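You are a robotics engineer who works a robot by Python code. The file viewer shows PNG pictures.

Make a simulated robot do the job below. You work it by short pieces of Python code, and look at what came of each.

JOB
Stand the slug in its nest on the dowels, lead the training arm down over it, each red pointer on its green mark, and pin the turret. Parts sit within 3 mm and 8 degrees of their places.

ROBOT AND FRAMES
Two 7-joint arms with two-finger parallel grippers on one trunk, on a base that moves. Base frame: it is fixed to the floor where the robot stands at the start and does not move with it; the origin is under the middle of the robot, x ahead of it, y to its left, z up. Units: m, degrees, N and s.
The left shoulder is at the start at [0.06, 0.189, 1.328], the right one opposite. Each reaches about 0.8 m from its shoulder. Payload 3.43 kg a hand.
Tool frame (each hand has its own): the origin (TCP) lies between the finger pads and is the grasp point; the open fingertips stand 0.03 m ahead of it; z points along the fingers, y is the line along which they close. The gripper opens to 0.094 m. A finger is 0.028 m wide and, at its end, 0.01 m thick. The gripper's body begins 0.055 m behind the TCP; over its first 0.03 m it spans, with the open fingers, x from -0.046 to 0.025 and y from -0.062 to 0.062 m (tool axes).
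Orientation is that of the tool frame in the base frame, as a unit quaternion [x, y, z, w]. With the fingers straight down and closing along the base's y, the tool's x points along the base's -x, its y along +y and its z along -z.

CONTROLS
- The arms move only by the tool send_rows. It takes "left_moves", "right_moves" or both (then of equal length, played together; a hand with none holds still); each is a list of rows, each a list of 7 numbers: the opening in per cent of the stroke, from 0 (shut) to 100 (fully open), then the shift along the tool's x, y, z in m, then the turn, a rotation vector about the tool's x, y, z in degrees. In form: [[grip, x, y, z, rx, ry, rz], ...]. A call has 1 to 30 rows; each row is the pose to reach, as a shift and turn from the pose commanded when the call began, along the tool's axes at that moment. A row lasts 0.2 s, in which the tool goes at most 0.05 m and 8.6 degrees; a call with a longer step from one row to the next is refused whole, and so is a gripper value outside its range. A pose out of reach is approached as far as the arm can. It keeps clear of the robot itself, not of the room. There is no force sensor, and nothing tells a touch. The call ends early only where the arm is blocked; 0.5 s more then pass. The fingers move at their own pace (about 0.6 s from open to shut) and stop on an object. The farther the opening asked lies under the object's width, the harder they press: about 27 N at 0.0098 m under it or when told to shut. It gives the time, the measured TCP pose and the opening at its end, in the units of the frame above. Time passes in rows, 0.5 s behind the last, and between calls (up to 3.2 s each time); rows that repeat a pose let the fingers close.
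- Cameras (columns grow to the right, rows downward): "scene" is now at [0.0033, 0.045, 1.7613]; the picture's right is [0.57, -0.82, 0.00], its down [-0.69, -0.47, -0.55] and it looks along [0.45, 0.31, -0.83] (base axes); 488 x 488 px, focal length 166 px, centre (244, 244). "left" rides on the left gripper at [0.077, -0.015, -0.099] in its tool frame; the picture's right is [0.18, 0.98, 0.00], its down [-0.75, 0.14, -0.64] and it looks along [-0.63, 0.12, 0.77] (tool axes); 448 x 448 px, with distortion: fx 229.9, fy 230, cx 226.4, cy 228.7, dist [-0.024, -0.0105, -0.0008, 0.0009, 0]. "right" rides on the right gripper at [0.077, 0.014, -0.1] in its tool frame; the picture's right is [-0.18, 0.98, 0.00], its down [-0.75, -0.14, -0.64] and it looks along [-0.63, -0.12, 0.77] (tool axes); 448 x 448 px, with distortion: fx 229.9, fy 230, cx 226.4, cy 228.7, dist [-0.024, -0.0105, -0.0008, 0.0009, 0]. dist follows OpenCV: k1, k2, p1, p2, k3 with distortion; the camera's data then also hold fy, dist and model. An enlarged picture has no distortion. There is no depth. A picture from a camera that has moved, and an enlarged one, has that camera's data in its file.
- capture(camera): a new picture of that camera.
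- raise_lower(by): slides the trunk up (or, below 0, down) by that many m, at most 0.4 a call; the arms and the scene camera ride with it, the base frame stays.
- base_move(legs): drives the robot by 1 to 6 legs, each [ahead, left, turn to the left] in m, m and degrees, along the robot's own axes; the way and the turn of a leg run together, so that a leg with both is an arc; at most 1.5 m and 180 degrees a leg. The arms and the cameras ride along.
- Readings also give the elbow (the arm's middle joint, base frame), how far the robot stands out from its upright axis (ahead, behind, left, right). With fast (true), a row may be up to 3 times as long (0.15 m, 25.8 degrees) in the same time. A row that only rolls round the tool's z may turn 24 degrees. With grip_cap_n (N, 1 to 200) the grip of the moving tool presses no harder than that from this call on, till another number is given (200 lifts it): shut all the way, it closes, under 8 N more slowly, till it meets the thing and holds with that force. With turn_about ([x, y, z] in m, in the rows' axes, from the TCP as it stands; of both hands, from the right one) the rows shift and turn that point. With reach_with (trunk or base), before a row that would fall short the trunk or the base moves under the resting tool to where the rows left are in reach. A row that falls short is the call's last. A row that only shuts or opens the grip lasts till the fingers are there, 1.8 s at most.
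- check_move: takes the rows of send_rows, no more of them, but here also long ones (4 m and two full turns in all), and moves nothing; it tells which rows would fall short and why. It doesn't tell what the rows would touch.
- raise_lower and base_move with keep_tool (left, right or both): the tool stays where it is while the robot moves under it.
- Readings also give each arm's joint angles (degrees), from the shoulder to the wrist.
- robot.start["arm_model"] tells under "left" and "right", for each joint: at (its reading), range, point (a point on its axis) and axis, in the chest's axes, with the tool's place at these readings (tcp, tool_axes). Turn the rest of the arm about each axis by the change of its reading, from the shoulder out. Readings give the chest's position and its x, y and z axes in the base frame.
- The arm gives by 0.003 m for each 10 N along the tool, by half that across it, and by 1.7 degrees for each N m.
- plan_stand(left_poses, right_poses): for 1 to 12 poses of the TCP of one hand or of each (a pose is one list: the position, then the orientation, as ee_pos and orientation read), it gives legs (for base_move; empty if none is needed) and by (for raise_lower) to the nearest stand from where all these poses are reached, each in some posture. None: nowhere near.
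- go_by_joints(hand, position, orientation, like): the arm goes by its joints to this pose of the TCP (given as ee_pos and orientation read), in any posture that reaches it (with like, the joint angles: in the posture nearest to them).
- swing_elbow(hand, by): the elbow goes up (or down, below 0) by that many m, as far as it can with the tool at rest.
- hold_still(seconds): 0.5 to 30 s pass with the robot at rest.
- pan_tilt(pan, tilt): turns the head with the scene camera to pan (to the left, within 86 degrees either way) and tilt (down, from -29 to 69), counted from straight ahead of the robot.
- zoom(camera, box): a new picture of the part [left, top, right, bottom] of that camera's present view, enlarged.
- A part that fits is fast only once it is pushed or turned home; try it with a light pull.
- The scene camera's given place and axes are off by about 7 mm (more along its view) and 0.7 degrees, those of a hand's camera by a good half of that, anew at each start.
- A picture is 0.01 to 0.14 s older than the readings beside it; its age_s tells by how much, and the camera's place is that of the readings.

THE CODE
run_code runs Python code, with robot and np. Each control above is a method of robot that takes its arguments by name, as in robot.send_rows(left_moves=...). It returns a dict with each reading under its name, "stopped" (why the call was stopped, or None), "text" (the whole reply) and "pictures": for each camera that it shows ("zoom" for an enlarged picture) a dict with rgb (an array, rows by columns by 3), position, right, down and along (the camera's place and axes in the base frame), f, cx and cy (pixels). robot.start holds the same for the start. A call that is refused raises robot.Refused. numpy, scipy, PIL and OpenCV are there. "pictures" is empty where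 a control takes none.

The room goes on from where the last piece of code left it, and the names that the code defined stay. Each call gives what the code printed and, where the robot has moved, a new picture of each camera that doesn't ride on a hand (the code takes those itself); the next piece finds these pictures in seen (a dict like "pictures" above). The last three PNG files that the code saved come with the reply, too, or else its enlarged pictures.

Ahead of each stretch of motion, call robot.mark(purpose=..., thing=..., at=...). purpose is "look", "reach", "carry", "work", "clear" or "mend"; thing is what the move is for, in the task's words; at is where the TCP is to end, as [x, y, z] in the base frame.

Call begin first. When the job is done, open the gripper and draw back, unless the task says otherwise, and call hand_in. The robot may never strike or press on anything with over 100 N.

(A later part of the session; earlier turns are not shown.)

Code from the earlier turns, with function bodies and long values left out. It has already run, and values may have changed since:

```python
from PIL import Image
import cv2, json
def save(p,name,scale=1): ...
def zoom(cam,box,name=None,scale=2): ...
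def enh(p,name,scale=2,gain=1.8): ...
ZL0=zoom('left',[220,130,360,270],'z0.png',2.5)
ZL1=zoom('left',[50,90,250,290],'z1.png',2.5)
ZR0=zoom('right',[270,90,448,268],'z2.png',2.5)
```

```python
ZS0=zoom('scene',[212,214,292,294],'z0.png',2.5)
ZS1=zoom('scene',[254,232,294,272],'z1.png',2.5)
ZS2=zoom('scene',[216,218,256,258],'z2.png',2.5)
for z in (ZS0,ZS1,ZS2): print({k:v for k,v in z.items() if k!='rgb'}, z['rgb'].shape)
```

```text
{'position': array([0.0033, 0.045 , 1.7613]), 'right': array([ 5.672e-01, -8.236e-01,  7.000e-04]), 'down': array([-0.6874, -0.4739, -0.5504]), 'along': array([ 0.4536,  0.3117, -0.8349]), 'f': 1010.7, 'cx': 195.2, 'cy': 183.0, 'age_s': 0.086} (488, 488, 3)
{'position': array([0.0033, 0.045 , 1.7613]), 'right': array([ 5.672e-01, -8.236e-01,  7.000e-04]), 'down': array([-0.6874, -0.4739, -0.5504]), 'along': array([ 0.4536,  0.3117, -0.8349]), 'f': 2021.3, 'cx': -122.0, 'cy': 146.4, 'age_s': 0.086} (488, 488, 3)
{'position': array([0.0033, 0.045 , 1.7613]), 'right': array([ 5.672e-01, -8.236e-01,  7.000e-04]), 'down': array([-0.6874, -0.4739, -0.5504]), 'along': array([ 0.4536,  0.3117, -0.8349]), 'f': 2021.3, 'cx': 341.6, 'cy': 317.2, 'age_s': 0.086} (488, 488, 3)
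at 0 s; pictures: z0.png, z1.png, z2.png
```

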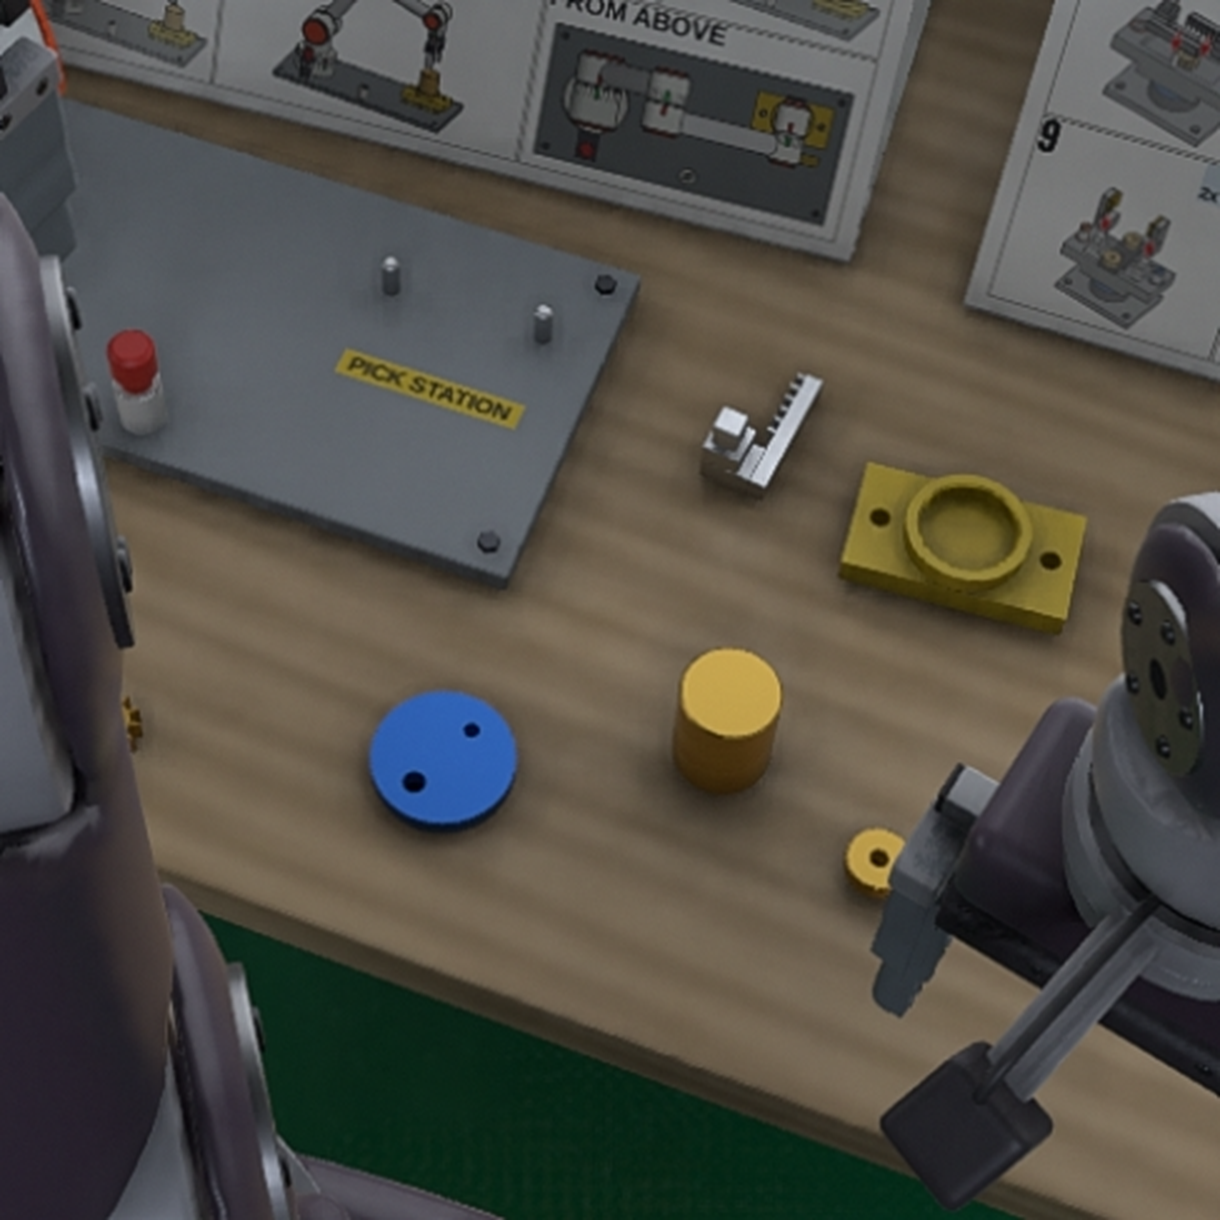

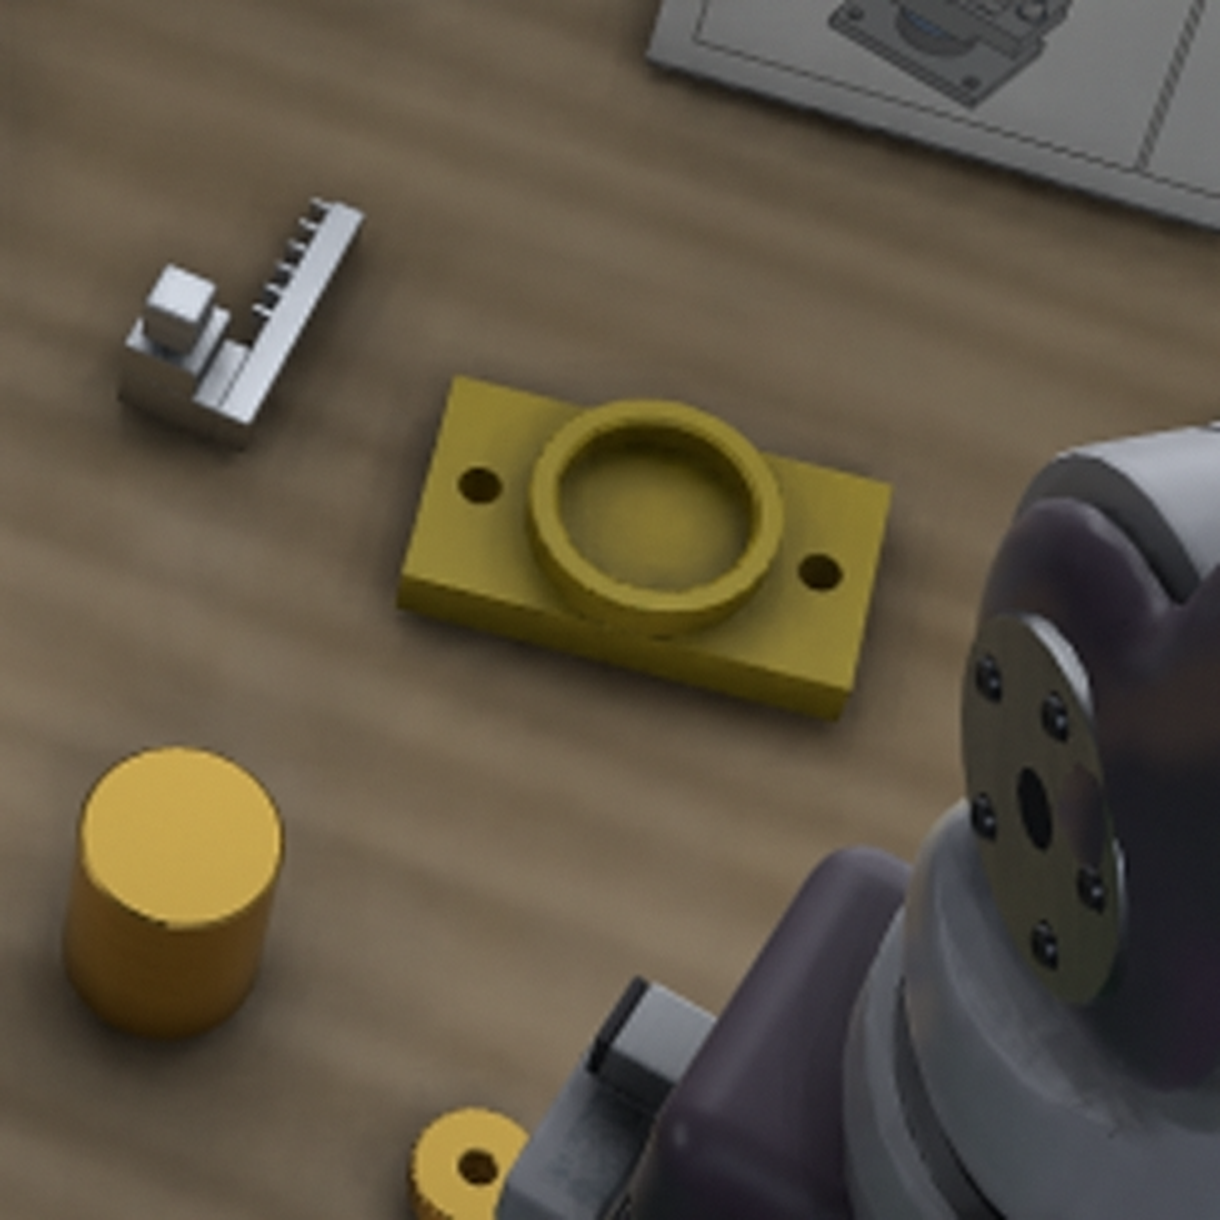

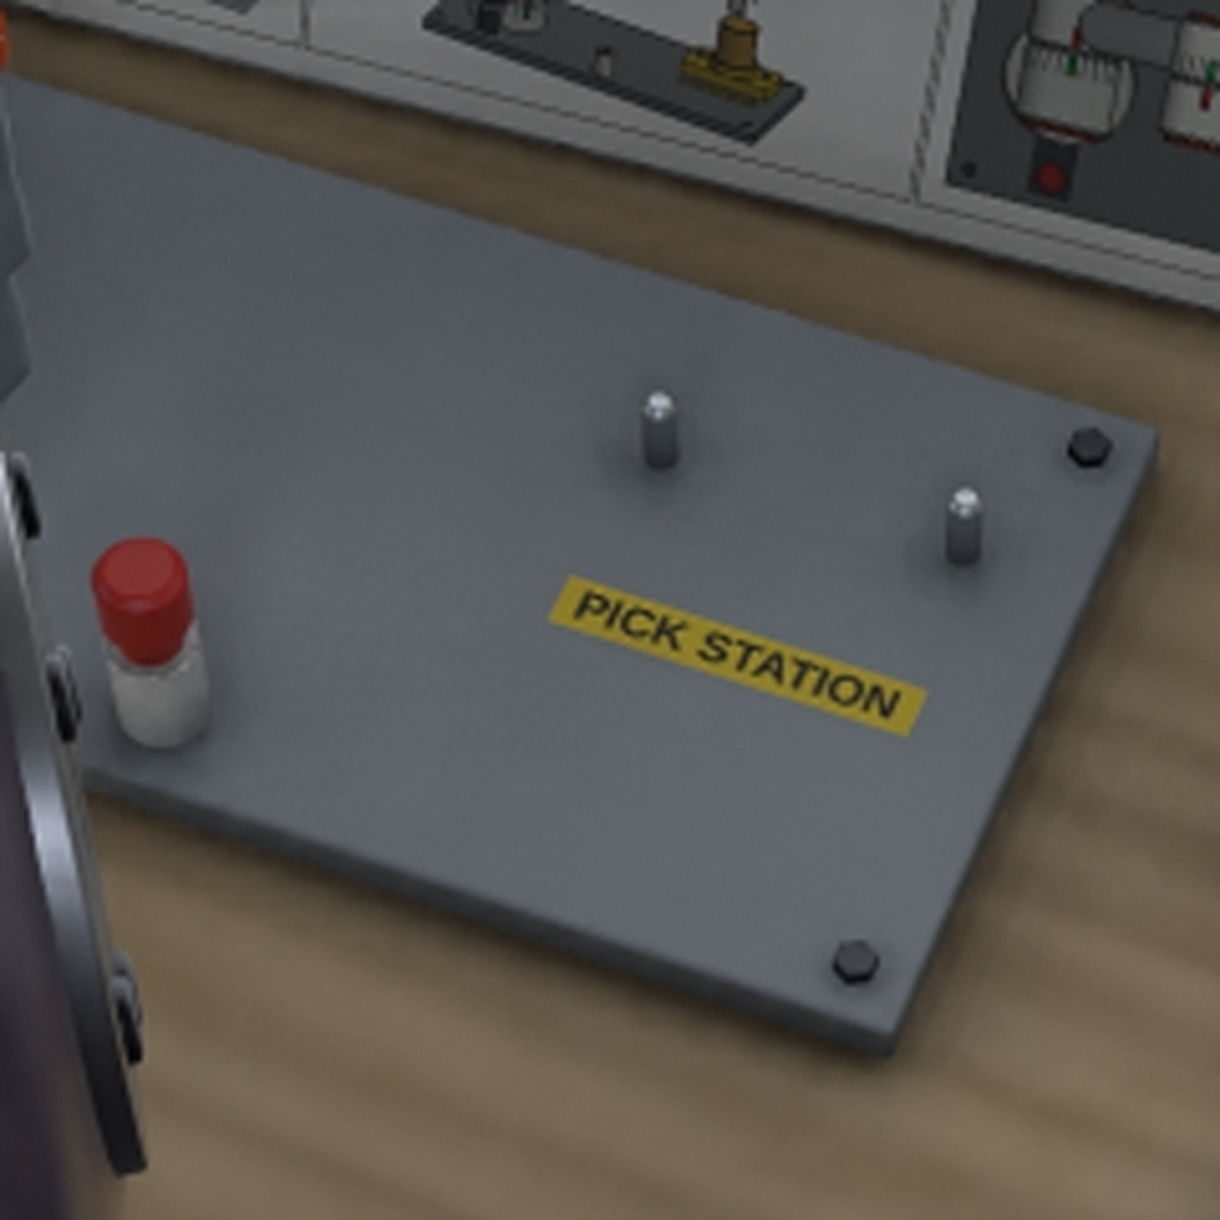

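```python
from scipy.spatial.transform import Rotation as Rot
from scipy.optimize import least_squares
np.set_printoptions(precision=4,suppress=True,linewidth=150)
def ray(p,u,v,s=2.5):
    # u,v in picture scaled by s (continuous pixel coordinates, origin at the corner)
    x=(u/s-p['cx'])/p['f']; y=(v/s-p['cy'])/p.get('fy',p['f'])
    if 'dist' in p:
        q=cv2.undistortPoints(np.array([[[x,y]]],float),np.eye(3),np.array(p['dist'],float)); x,y=q[0,0]
    d=np.array(p['right'])*x+np.array(p['down'])*y+np.array(p['along'])
    return np.array(p['position'],float),d/np.linalg.norm(d)
def tri(rs):
    A=np.zeros((3,3));b=np.zeros(3)
    for o,d in rs:
        M=np.eye(3)-np.outer(d,d);A+=M;b+=M@o
    X=np.linalg.solve(A,b)
    return X,np.array([np.linalg.norm(np.cross(X-o,d)) for o,d in rs])
def onz(r,z):
    o,d=r; return o+d*(z-o[2])/d[2]
def proj(p,X,s=2.5):
    d=np.asarray(X)-p['position']
    x=d@p['right']/(d@p['along']);y=d@p['down']/(d@p['along'])
    return np.stack([(x*p['f']+p['cx'])*s,(y*p['f']+p['cy'])*s],-1)
obs={'boltFR':[(ZS0,488,541),(ZL1,641,458),(ZR0,823,564)],
'boltBR':[(ZS0,605,284),(ZL1,709,751),(ZR0,795,887)],
'dowelR':[(ZS0,544,311),(ZL1,726,709),(ZR0,882,830)],
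'dowelL':[(ZS0,391,262),(ZL1,893,705)],
'blueBig':[(ZS0,414,781),(ZL1,532,137),(ZR0,794,219)],
'blueSmall':[(ZS0,472,730),(ZL1,519,233),(ZR0,737,343)],
'slugtop':[(ZS0,731,692),(ZL1,238,379)],
'pintop':[(ZS0,131,348),(ZL1,1069,518)],
'nestholeR':[(ZS0,1051,560),(ZR0,165,939)],
'smallgear':[(ZS0,879,858),(ZL1,43,268),(ZR0,149,578)],
'cornerFR':[(ZS0,506,577),(ZL1,605,426),(ZR0,773,540)],
'labelFR':[(ZS0,516,428),(ZL1,698,586),(ZR0,842,695)],
}
for k,o in obs.items():
    X,e=tri([ray(*a) for a in o]); print(k,X,e*1000)
```

```text
boltFR [0.4564 0.3477 0.8652] [7.9744 3.1499 5.8827]
boltBR [0.596  0.3797 0.8654] [8.9226 3.3059 6.1268]
dowelR [0.5587 0.3881 0.8803] [8.5407 3.3958 5.681 ]
dowelL [0.5253 0.4545 0.9058] [1.4758 1.4758]
blueBig [0.3502 0.3108 0.8621] [7.2133 3.058  5.6888]
blueSmall [0.3816 0.3049 0.8623] [7.1542 2.8311 5.6462]
slugtop [0.4269 0.2251 0.9141] [1.2072 1.2072]
pintop [0.4119 0.4997 0.9391] [0.1251 0.1251]
nestholeR [0.5921 0.155  0.8508] [6.1208 6.1208]
smallgear [0.4209 0.144  0.8702] [6.4093 1.6873 6.0351]
cornerFR [0.4479 0.3332 0.8613] [7.8024 3.0795 5.7887]
labelFR [0.5111 0.3709 0.8626] [7.9418 3.1632 5.543 ]
at 0 s; pictures: none, as the robot has not moved
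```

```python
def tag(p,cam): p['cam']=cam; return p
for z in (ZS0,ZS1,ZS2): tag(z,'scene')
for z in (ZL0,ZL1): tag(z,'left')
tag(ZR0,'right')
CAL={c:np.zeros(6) for c in('scene','left','right')}
def cpose(p,cal=None):
    d=(cal or CAL)[p['cam']]
    R=np.stack([p['right'],p['down'],p['along']],1).astype(float)
    u,_,vt=np.linalg.svd(R);R=u@vt
    return np.array(p['position'])+R@d[3:], R@Rot.from_rotvec(d[:3]).as_matrix()
def ray(p,u,v,s=2.5,cal=None):
    x=(u/s-p['cx'])/p['f']; y=(v/s-p['cy'])/p.get('fy',p['f'])
    if 'dist' in p:
        q=cv2.undistortPoints(np.array([[[x,y]]],float),np.eye(3),np.array(p['dist'],float)); x,y=q[0,0]
    o,R=cpose(p,cal); d=R@np.array([x,y,1.])
    return o,d/np.linalg.norm(d)
def proj(p,X,s=2.5,cal=None):
    o,R=cpose(p,cal); d=(np.asarray(X,float)-o)@R
    x=d[...,0]/d[...,2];y=d[...,1]/d[...,2]
    if 'dist' in p:
        k1,k2,p1,p2,k3=p['dist']; r2=x*x+y*y; g=1+k1*r2+k2*r2*r2
        x,y=x*g+2*p1*x*y+p2*(r2+2*x*x), y*g+p1*(r2+2*y*y)+2*p2*x*y
    return np.stack([(x*p['f']+p['cx'])*s,(y*p.get('fy',p['f'])+p['cy'])*s],-1)
PRI={'scene':np.r_[[np.radians(.5)]*3,.004,.004,.006],'left':np.r_[[np.radians(.3)]*3,.0025,.0025,.003],'right':np.r_[[np.radians(.3)]*3,.0025,.0025,.003]}
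def BA(obs,sig=0.0004,verbose=True):
    global CAL,PTS
    keys=[k for k in obs if len(obs[k])>1]
    X0=np.concatenate([CAL[c] for c in CAL]+[tri([ray(*a) for a in obs[k]])[0] for k in keys])
    def f(x):
        cal={c:x[6*i:6*i+6] for i,c in enumerate(CAL)}
        r=[cal[c]/PRI[c] for c in cal]
        for i,k in enumerate(keys):
            X=x[18+3*i:21+3*i]
            for a in obs[k]:
                o,d=ray(*a,cal=cal); r.append(np.cross(X-o,d)/sig)
        return np.concatenate(r)
    s=least_squares(f,X0,x_scale=0.001,loss='soft_l1',f_scale=2)
    CAL={c:s.x[6*i:6*i+6] for i,c in enumerate(CAL)}
    PTS={k:s.x[18+3*i:21+3*i] for i,k in enumerate(keys)}
    for c in CAL: print(c,np.degrees(CAL[c][:3]),CAL[c][3:]*1000)
    if verbose:
        for k in keys: print(k,PTS[k],np.round(tri([ray(*a) for a in obs[k]])[1]*1000,1))
obs['cornerBR']=[(ZS0,638,277),(ZL1,692,769),(ZR0,756,914)]
obs['boardBR']=[(ZS0,850,260),(ZL1,541,840)]
obs['pintop'].append((ZL0,162,411))
BA(obs)
for n,(u,v) in dict(a=(457,376),b=(891,485),c=(850,690),d=(401,574),hl=(480,485),hr=(821,572)).items(): print(n,onz(ray(ZS1,u,v),0.869))
for n,(u,v) in dict(c=(838,720),d=(397,606)).items(): print(n,onz(ray(ZS1,u,v),0.853))
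```

```text
scene [-0.1072  0.4292  0.1481] [0.9988 2.4126 0.0387]
left [ 0.034   0.0467 -0.1704] [-0.0361  0.9223  2.6995]
right [0.0704 0.1755 0.0121] [ 0.188  -0.3047 -3.0002]
boltFR [0.4568 0.3457 0.8653] [0.2 0.1 0.3]
boltBR [0.5963 0.3777 0.8652] [0.3 0.1 0.2]
dowelR [0.5587 0.386  0.8807] [0.2 0.2 0.3]
dowelL [0.5426 0.4558 0.8816] [0.1 0.1]
blueBig [0.3507 0.3089 0.862 ] [0.1 0.  0.1]
blueSmall [0.3822 0.303  0.8618] [0.2 0.1 0.1]
slugtop [0.4352 0.2189 0.9   ] [0.2 0.2]
pintop [0.4269 0.5041 0.912 ] [0.1 0.3 0.3]
nestholeR [0.5813 0.1489 0.8638] [0.1 0.1]
smallgear [0.4236 0.1417 0.8655] [0.2 0.2 0. ]
cornerFR [0.4484 0.3313 0.861 ] [0.2 0.2 0. ]
labelFR [0.5113 0.3688 0.8629] [0.3 0.2 0.2]
cornerBR [0.611  0.3696 0.862 ] [0.7 0.4 0.3]
boardBR [0.676  0.2974 0.8566] [0.1 0.1]
a [0.5775 0.2337 0.869 ]
b [0.6049 0.1458 0.869 ]
c [0.5561 0.1304 0.869 ]
d [0.5285 0.2192 0.869 ]
hl [0.5566 0.2164 0.869 ]
hr [0.5778 0.1481 0.869 ]
c [0.5583 0.1308 0.853 ]
d [0.5307 0.2192 0.853 ]
at 0 s; pictures: none, as the robot has not moved
```

```python
from scipy.spatial.transform import Slerp
from scipy.interpolate import CubicSpline, PchipInterpolator
ST=dict(robot.start)
CMD={h:(np.array(ST[h+'_ee_pos'],float),Rot.from_quat(ST[h+'_orientation'])) for h in('left','right')}
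GRIP={'left':100.,'right':100.}
RD=Rot.from_quat([0,1,0,0])
def down(yaw): return Rot.from_euler('z',yaw,degrees=True)*RD
def meas(h): return np.array(ST[h+'_ee_pos'],float),Rot.from_quat(ST[h+'_orientation'])
def torows(h,poses):
    p0,R0=CMD[h]
    return [[float(g)]+[float(v) for v in R0.inv().apply(p-p0)]+[float(v) for v in (R0.inv()*R).as_rotvec(degrees=True)] for p,R,g in poses]
def path(h,wps,vmax=0.04,wmax=7.5,nmin=2,start=None):
    """smooth path through waypoints (p,R,g); eased at both ends"""
    P=[start or (CMD[h][0],CMD[h][1],GRIP[h])]+[(np.array(p,float),R,g) for p,R,g in wps]
    L=[max(np.linalg.norm(b[0]-a[0])/vmax,np.degrees((a[1].inv()*b[1]).magnitude())/wmax,1e-3) for a,b in zip(P,P[1:])]
    s=np.r_[0,np.cumsum(L)]
    cp=PchipInterpolator(s,np.array([a[0] for a in P])) if len(P)>2 else (lambda t:P[0][0]+(P[1][0]-P[0][0])*t/s[-1])
    sl=Slerp(s,Rot.concatenate([a[1] for a in P]))
    n=max(nmin,int(np.ceil(s[-1]))+1)
    while True:
        w=np.minimum(1,np.minimum(np.arange(1,n+1),np.arange(n,0,-1))/2.5); t=np.minimum(np.cumsum(w)/w.sum()*s[-1],s[-1])
        out=[(np.array(cp(x)),sl(x),float(np.interp(x,s,[a[2] for a in P]))) for x in t]
        Q=[P[0]]+out
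        if max(np.linalg.norm(b[0]-a[0]) for a,b in zip(Q,Q[1:]))<=min(vmax*1.15,0.049) and max(np.degrees((a[1].inv()*b[1]).magnitude()) for a,b in zip(Q,Q[1:]))<=min(wmax*1.1,8.5): return out
        n+=1
def status(h):
    p,R=meas(h)
    print(h,'pos',p,'err mm',np.round((p-CMD[h][0])*1000,1),'rot err',np.round((R*CMD[h][1].inv()).as_rotvec(degrees=True),2),'w',ST[h+'_gripper_width'],'j',ST[h+'_joint angles'],'elbow',ST[h+'_elbow'])
def send(left=None,right=None,**kw):
    global LAST
    a={}
    if left: a['left_moves']=torows('left',left)
    if right: a['right_moves']=torows('right',right)
    LAST=robot.send_rows(**a,**kw); ST.update(LAST)
    for h,ps in(('left',left),('right',right)):
        if ps: CMD[h]=(ps[-1][0],ps[-1][1]); GRIP[h]=ps[-1][2]; status(h)
    print('t',LAST['time_s'],'stopped',LAST['stopped'],'chest',ST['chest position'])
    if LAST['stopped']: print(LAST['text'])
    return LAST
def check(h,poses):
    r=robot.check_move(**{h+'_moves':torows(h,poses)}); print(r['text']); return r
def zoom(cam,box,name=None,scale=2.5,gain=1):
    z=tag(robot.zoom(camera=cam,box=[int(b) for b in box])['pictures']['zoom'],cam)
    if name: enh(z,name,scale,gain)
    return z
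def cap(cam,name=None,scale=2.5,gain=1):
    z=tag(robot.capture(camera=cam)['pictures'][cam],cam)
    if name: enh(z,name,scale,gain)
    return z
Rn=down(17.2-90)
ps=path('left',[([0.570,0.183,0.965],Rn,82)])
print(len(ps)); check('left',ps+[(np.array([0.57,0.183,0.885]),Rn,82),(np.array([0.55,0.42,0.895]),down(12.9-90),82)])
```

```text
13
every row is in reach
at 0 s; pictures: scene
```

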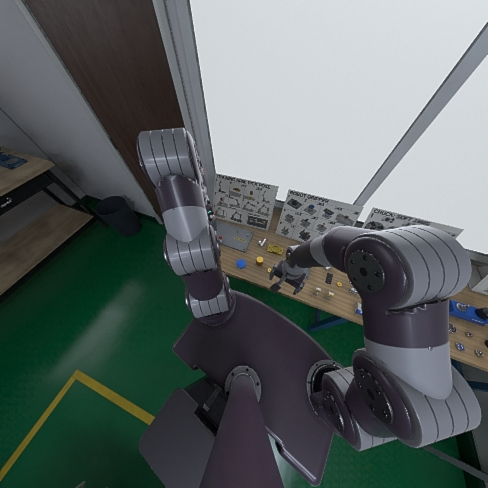

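```python
robot.mark(purpose='reach',thing='nest',at=[0.570,0.183,0.885])
send(left=ps)
L1=cap('left','l.png')
S1=zoom('scene',[150,140,310,300],'z0.png',2.5,1.2)
```

```text
left pos [0.5719 0.1845 0.9643] err mm [ 1.9  1.5 -0.7] rot err [-0.09  0.07  0.05] w 0.0772 j [-0.5, 73.0, 9.1, 59.6, 0.1, 38.3, -72.4] elbow [0.373, 0.1847, 1.3601]
t 4.0 stopped None chest [0.0019, 0.0005, 1.3277]
at 4 s; pictures: scene, l.png, z0.png
```

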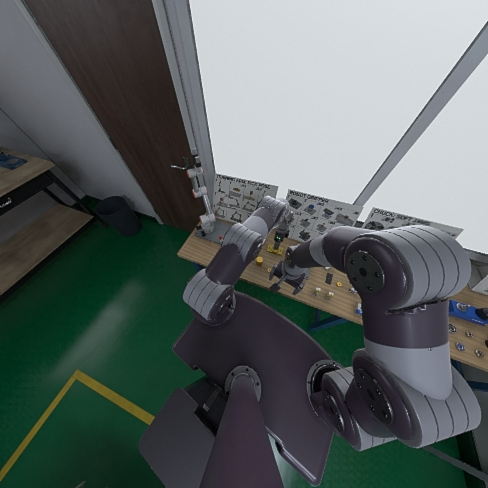

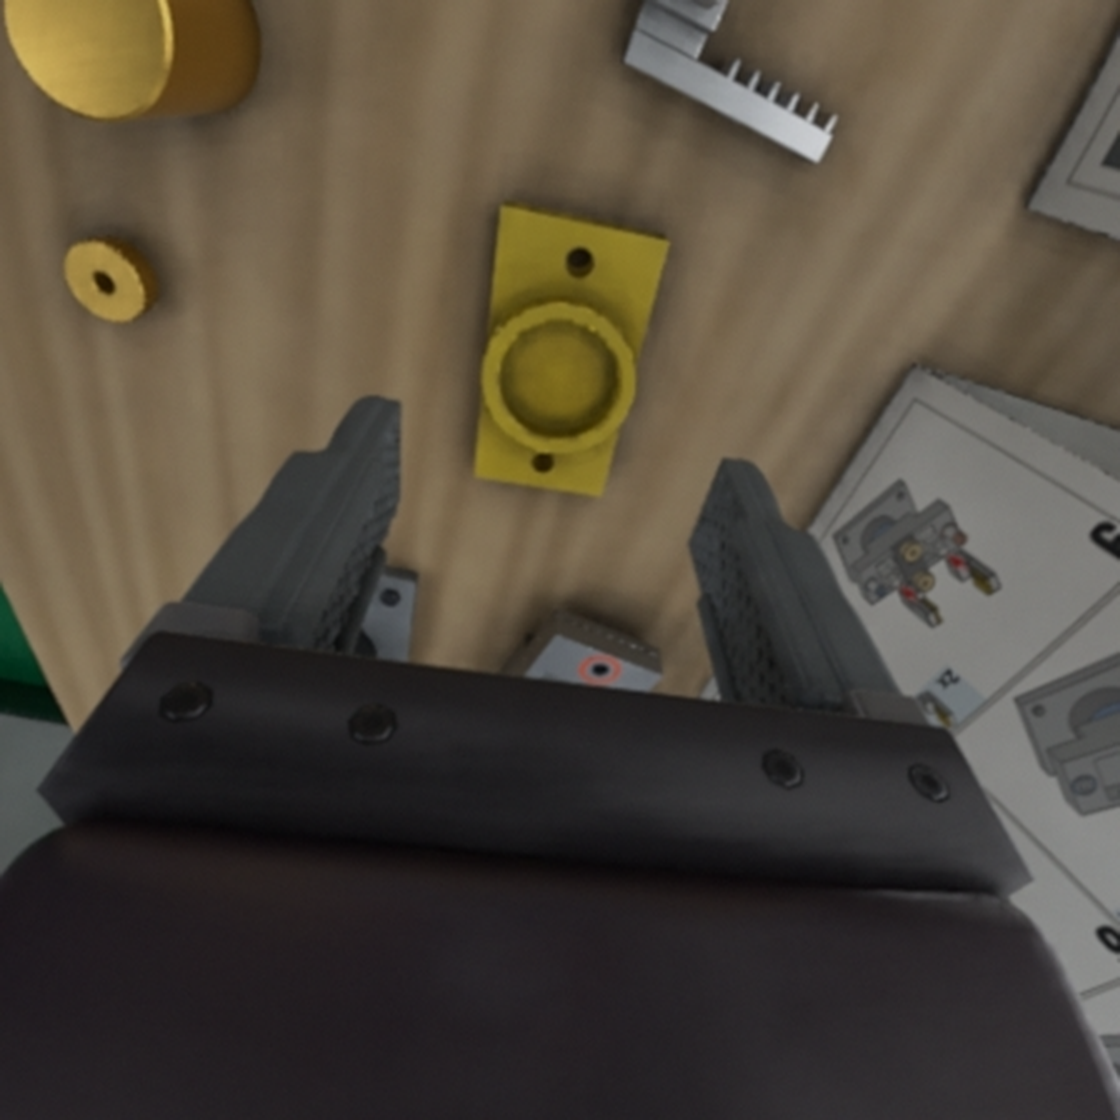

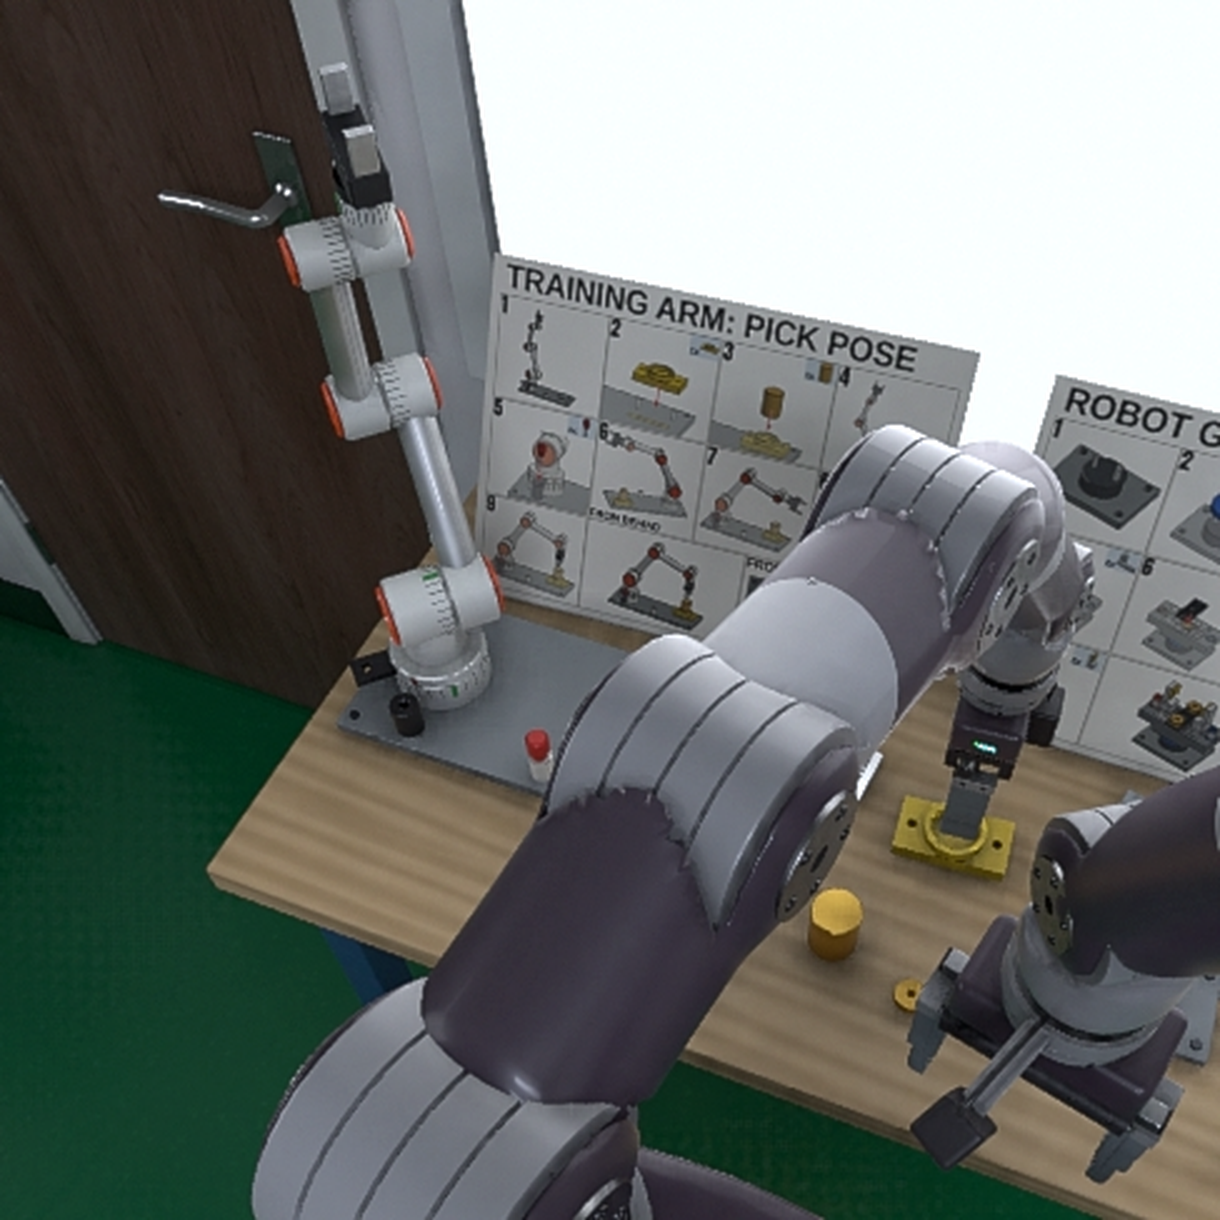

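```python
SA0=zoom('scene',[186,204,226,244],'z0.png',2.5,1.4)
SA1=zoom('scene',[180,175,220,215],'z1.png',2.5,1.4)
SA2=zoom('scene',[174,144,214,184],'z2.png',2.5,1.4)
```

```text
at 4 s; pictures: z0.png, z1.png, z2.png
```

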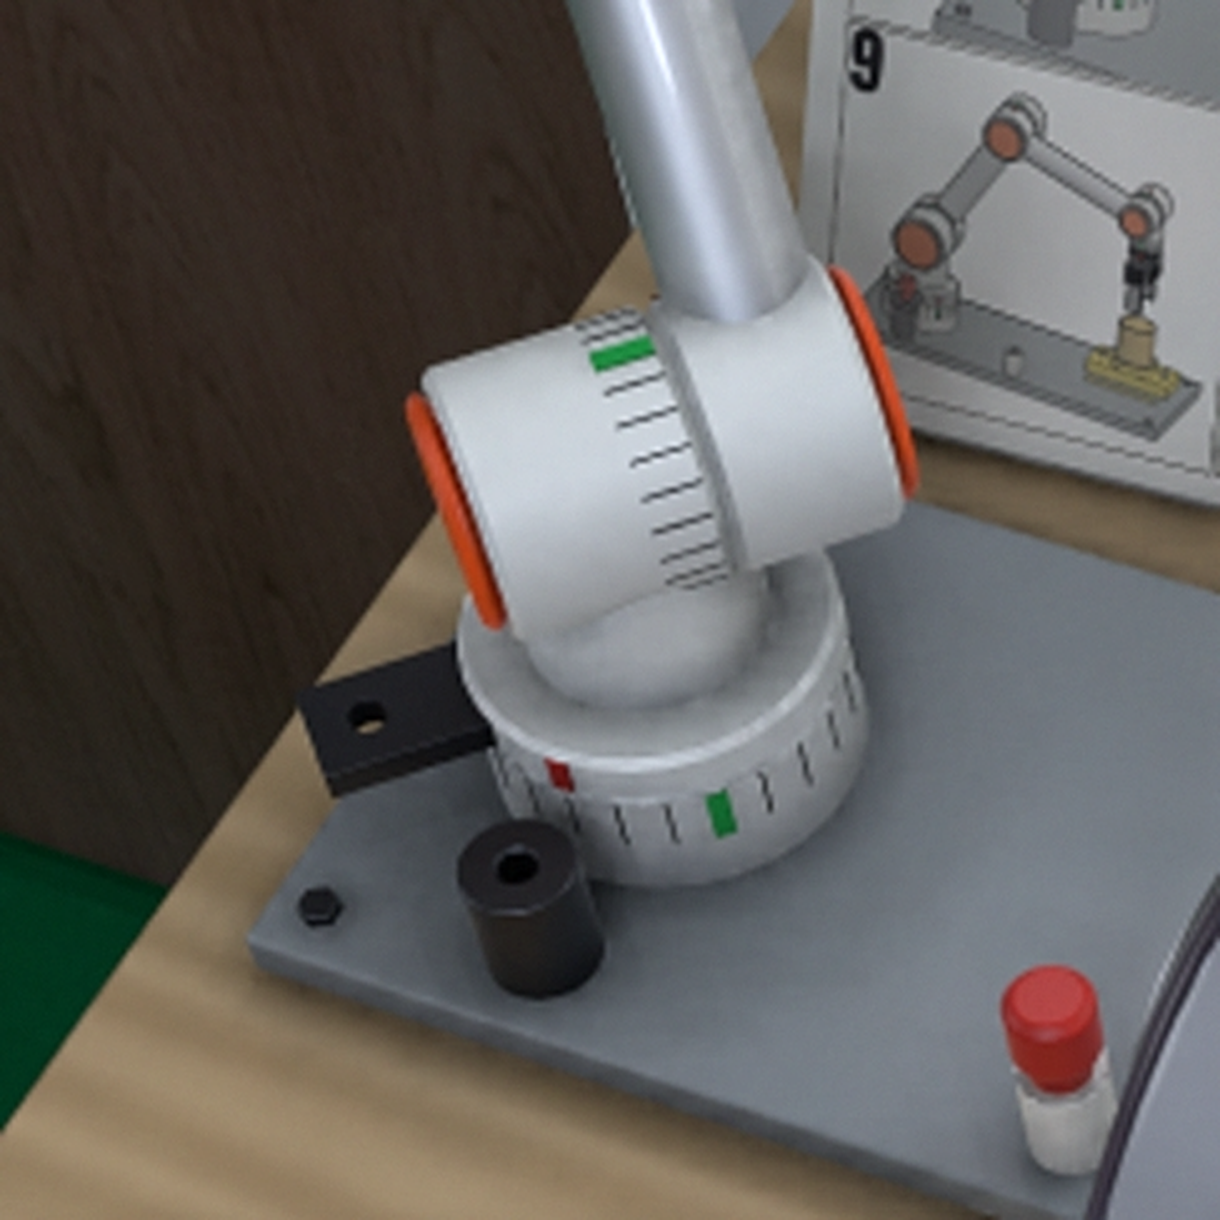

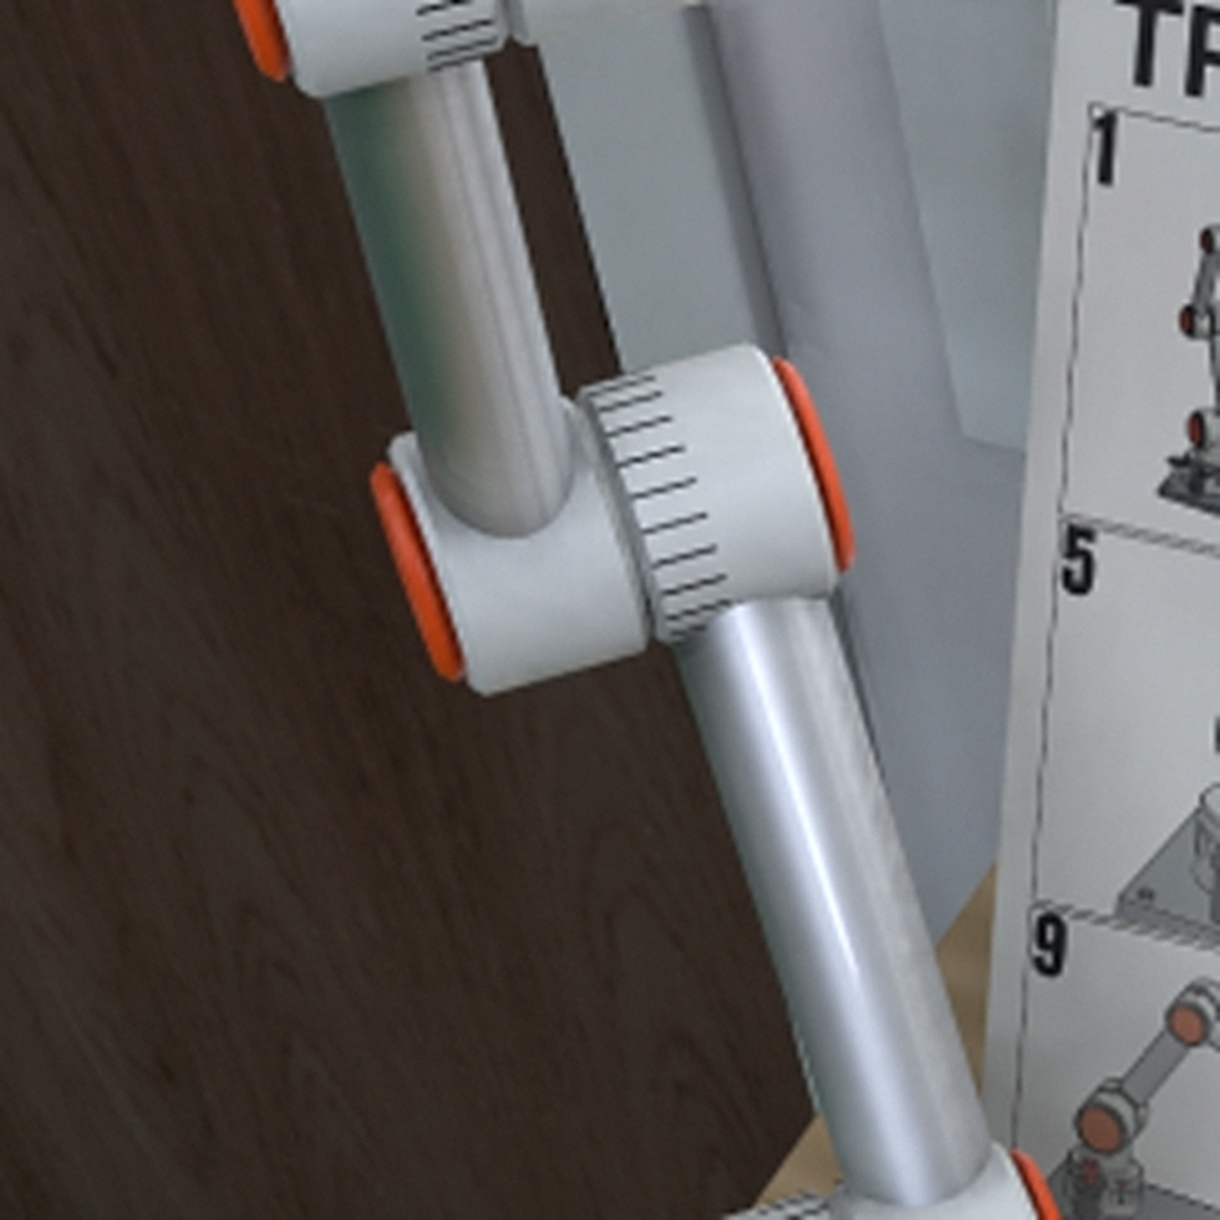

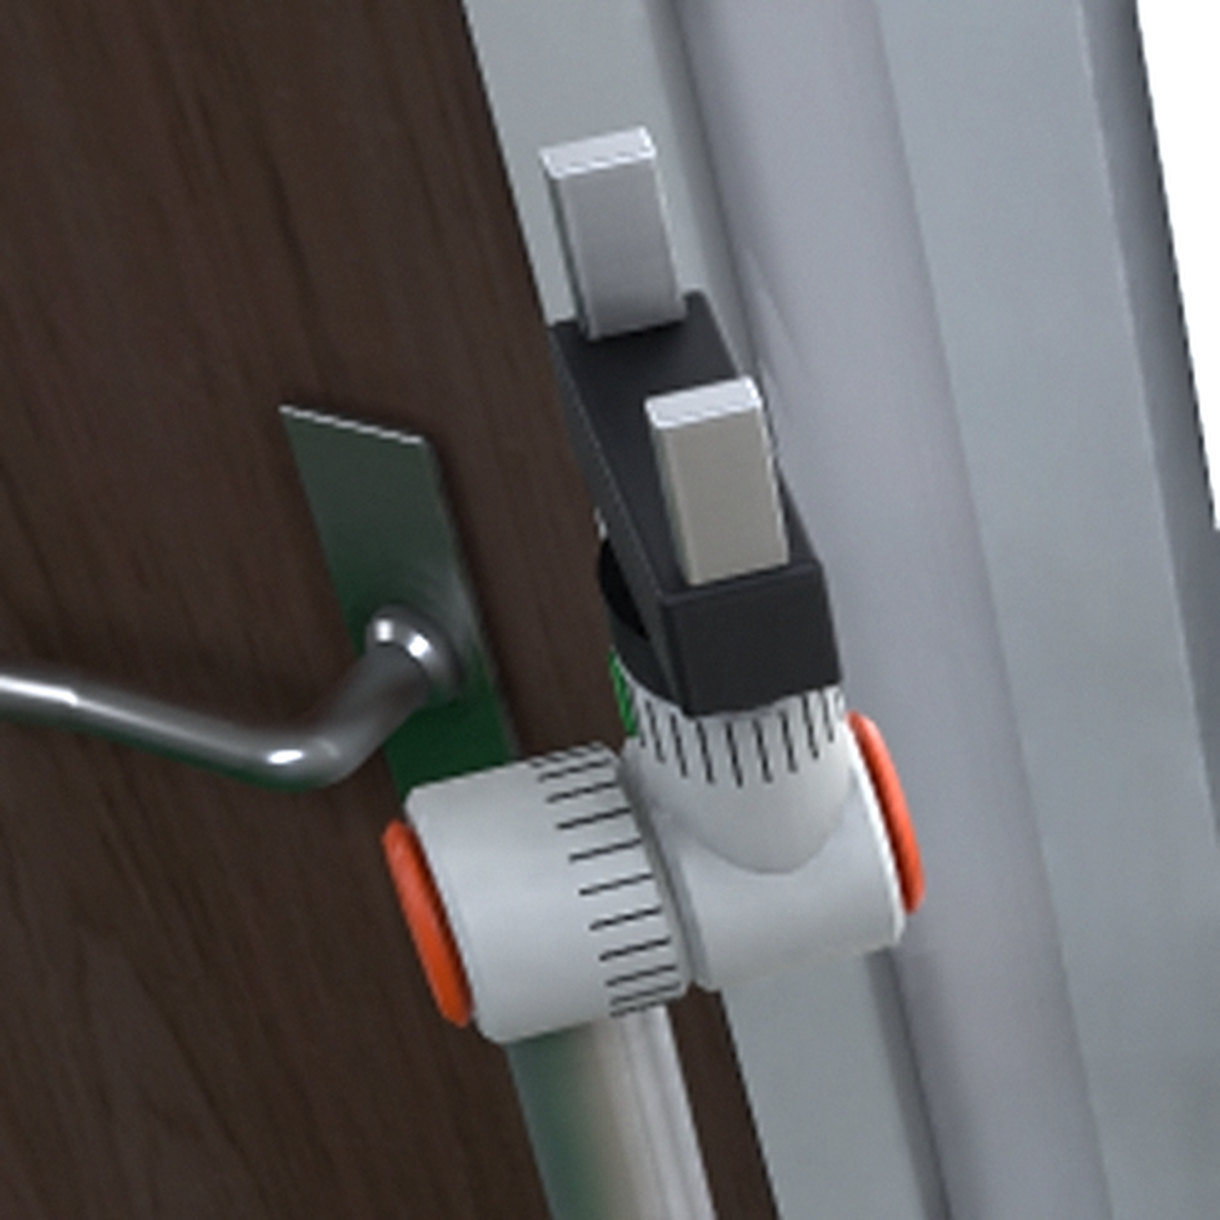

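```python
LN0=zoom('left',[140,70,320,250],'z0.png',2.5,1.3)
LN1=zoom('left',[0,0,150,150],'z1.png',2.5,1.3)
SN0=zoom('scene',[246,225,296,275],'z2.png',2.5,1.3)
```

```text
at 4 s; pictures: z0.png, z1.png, z2.png
```

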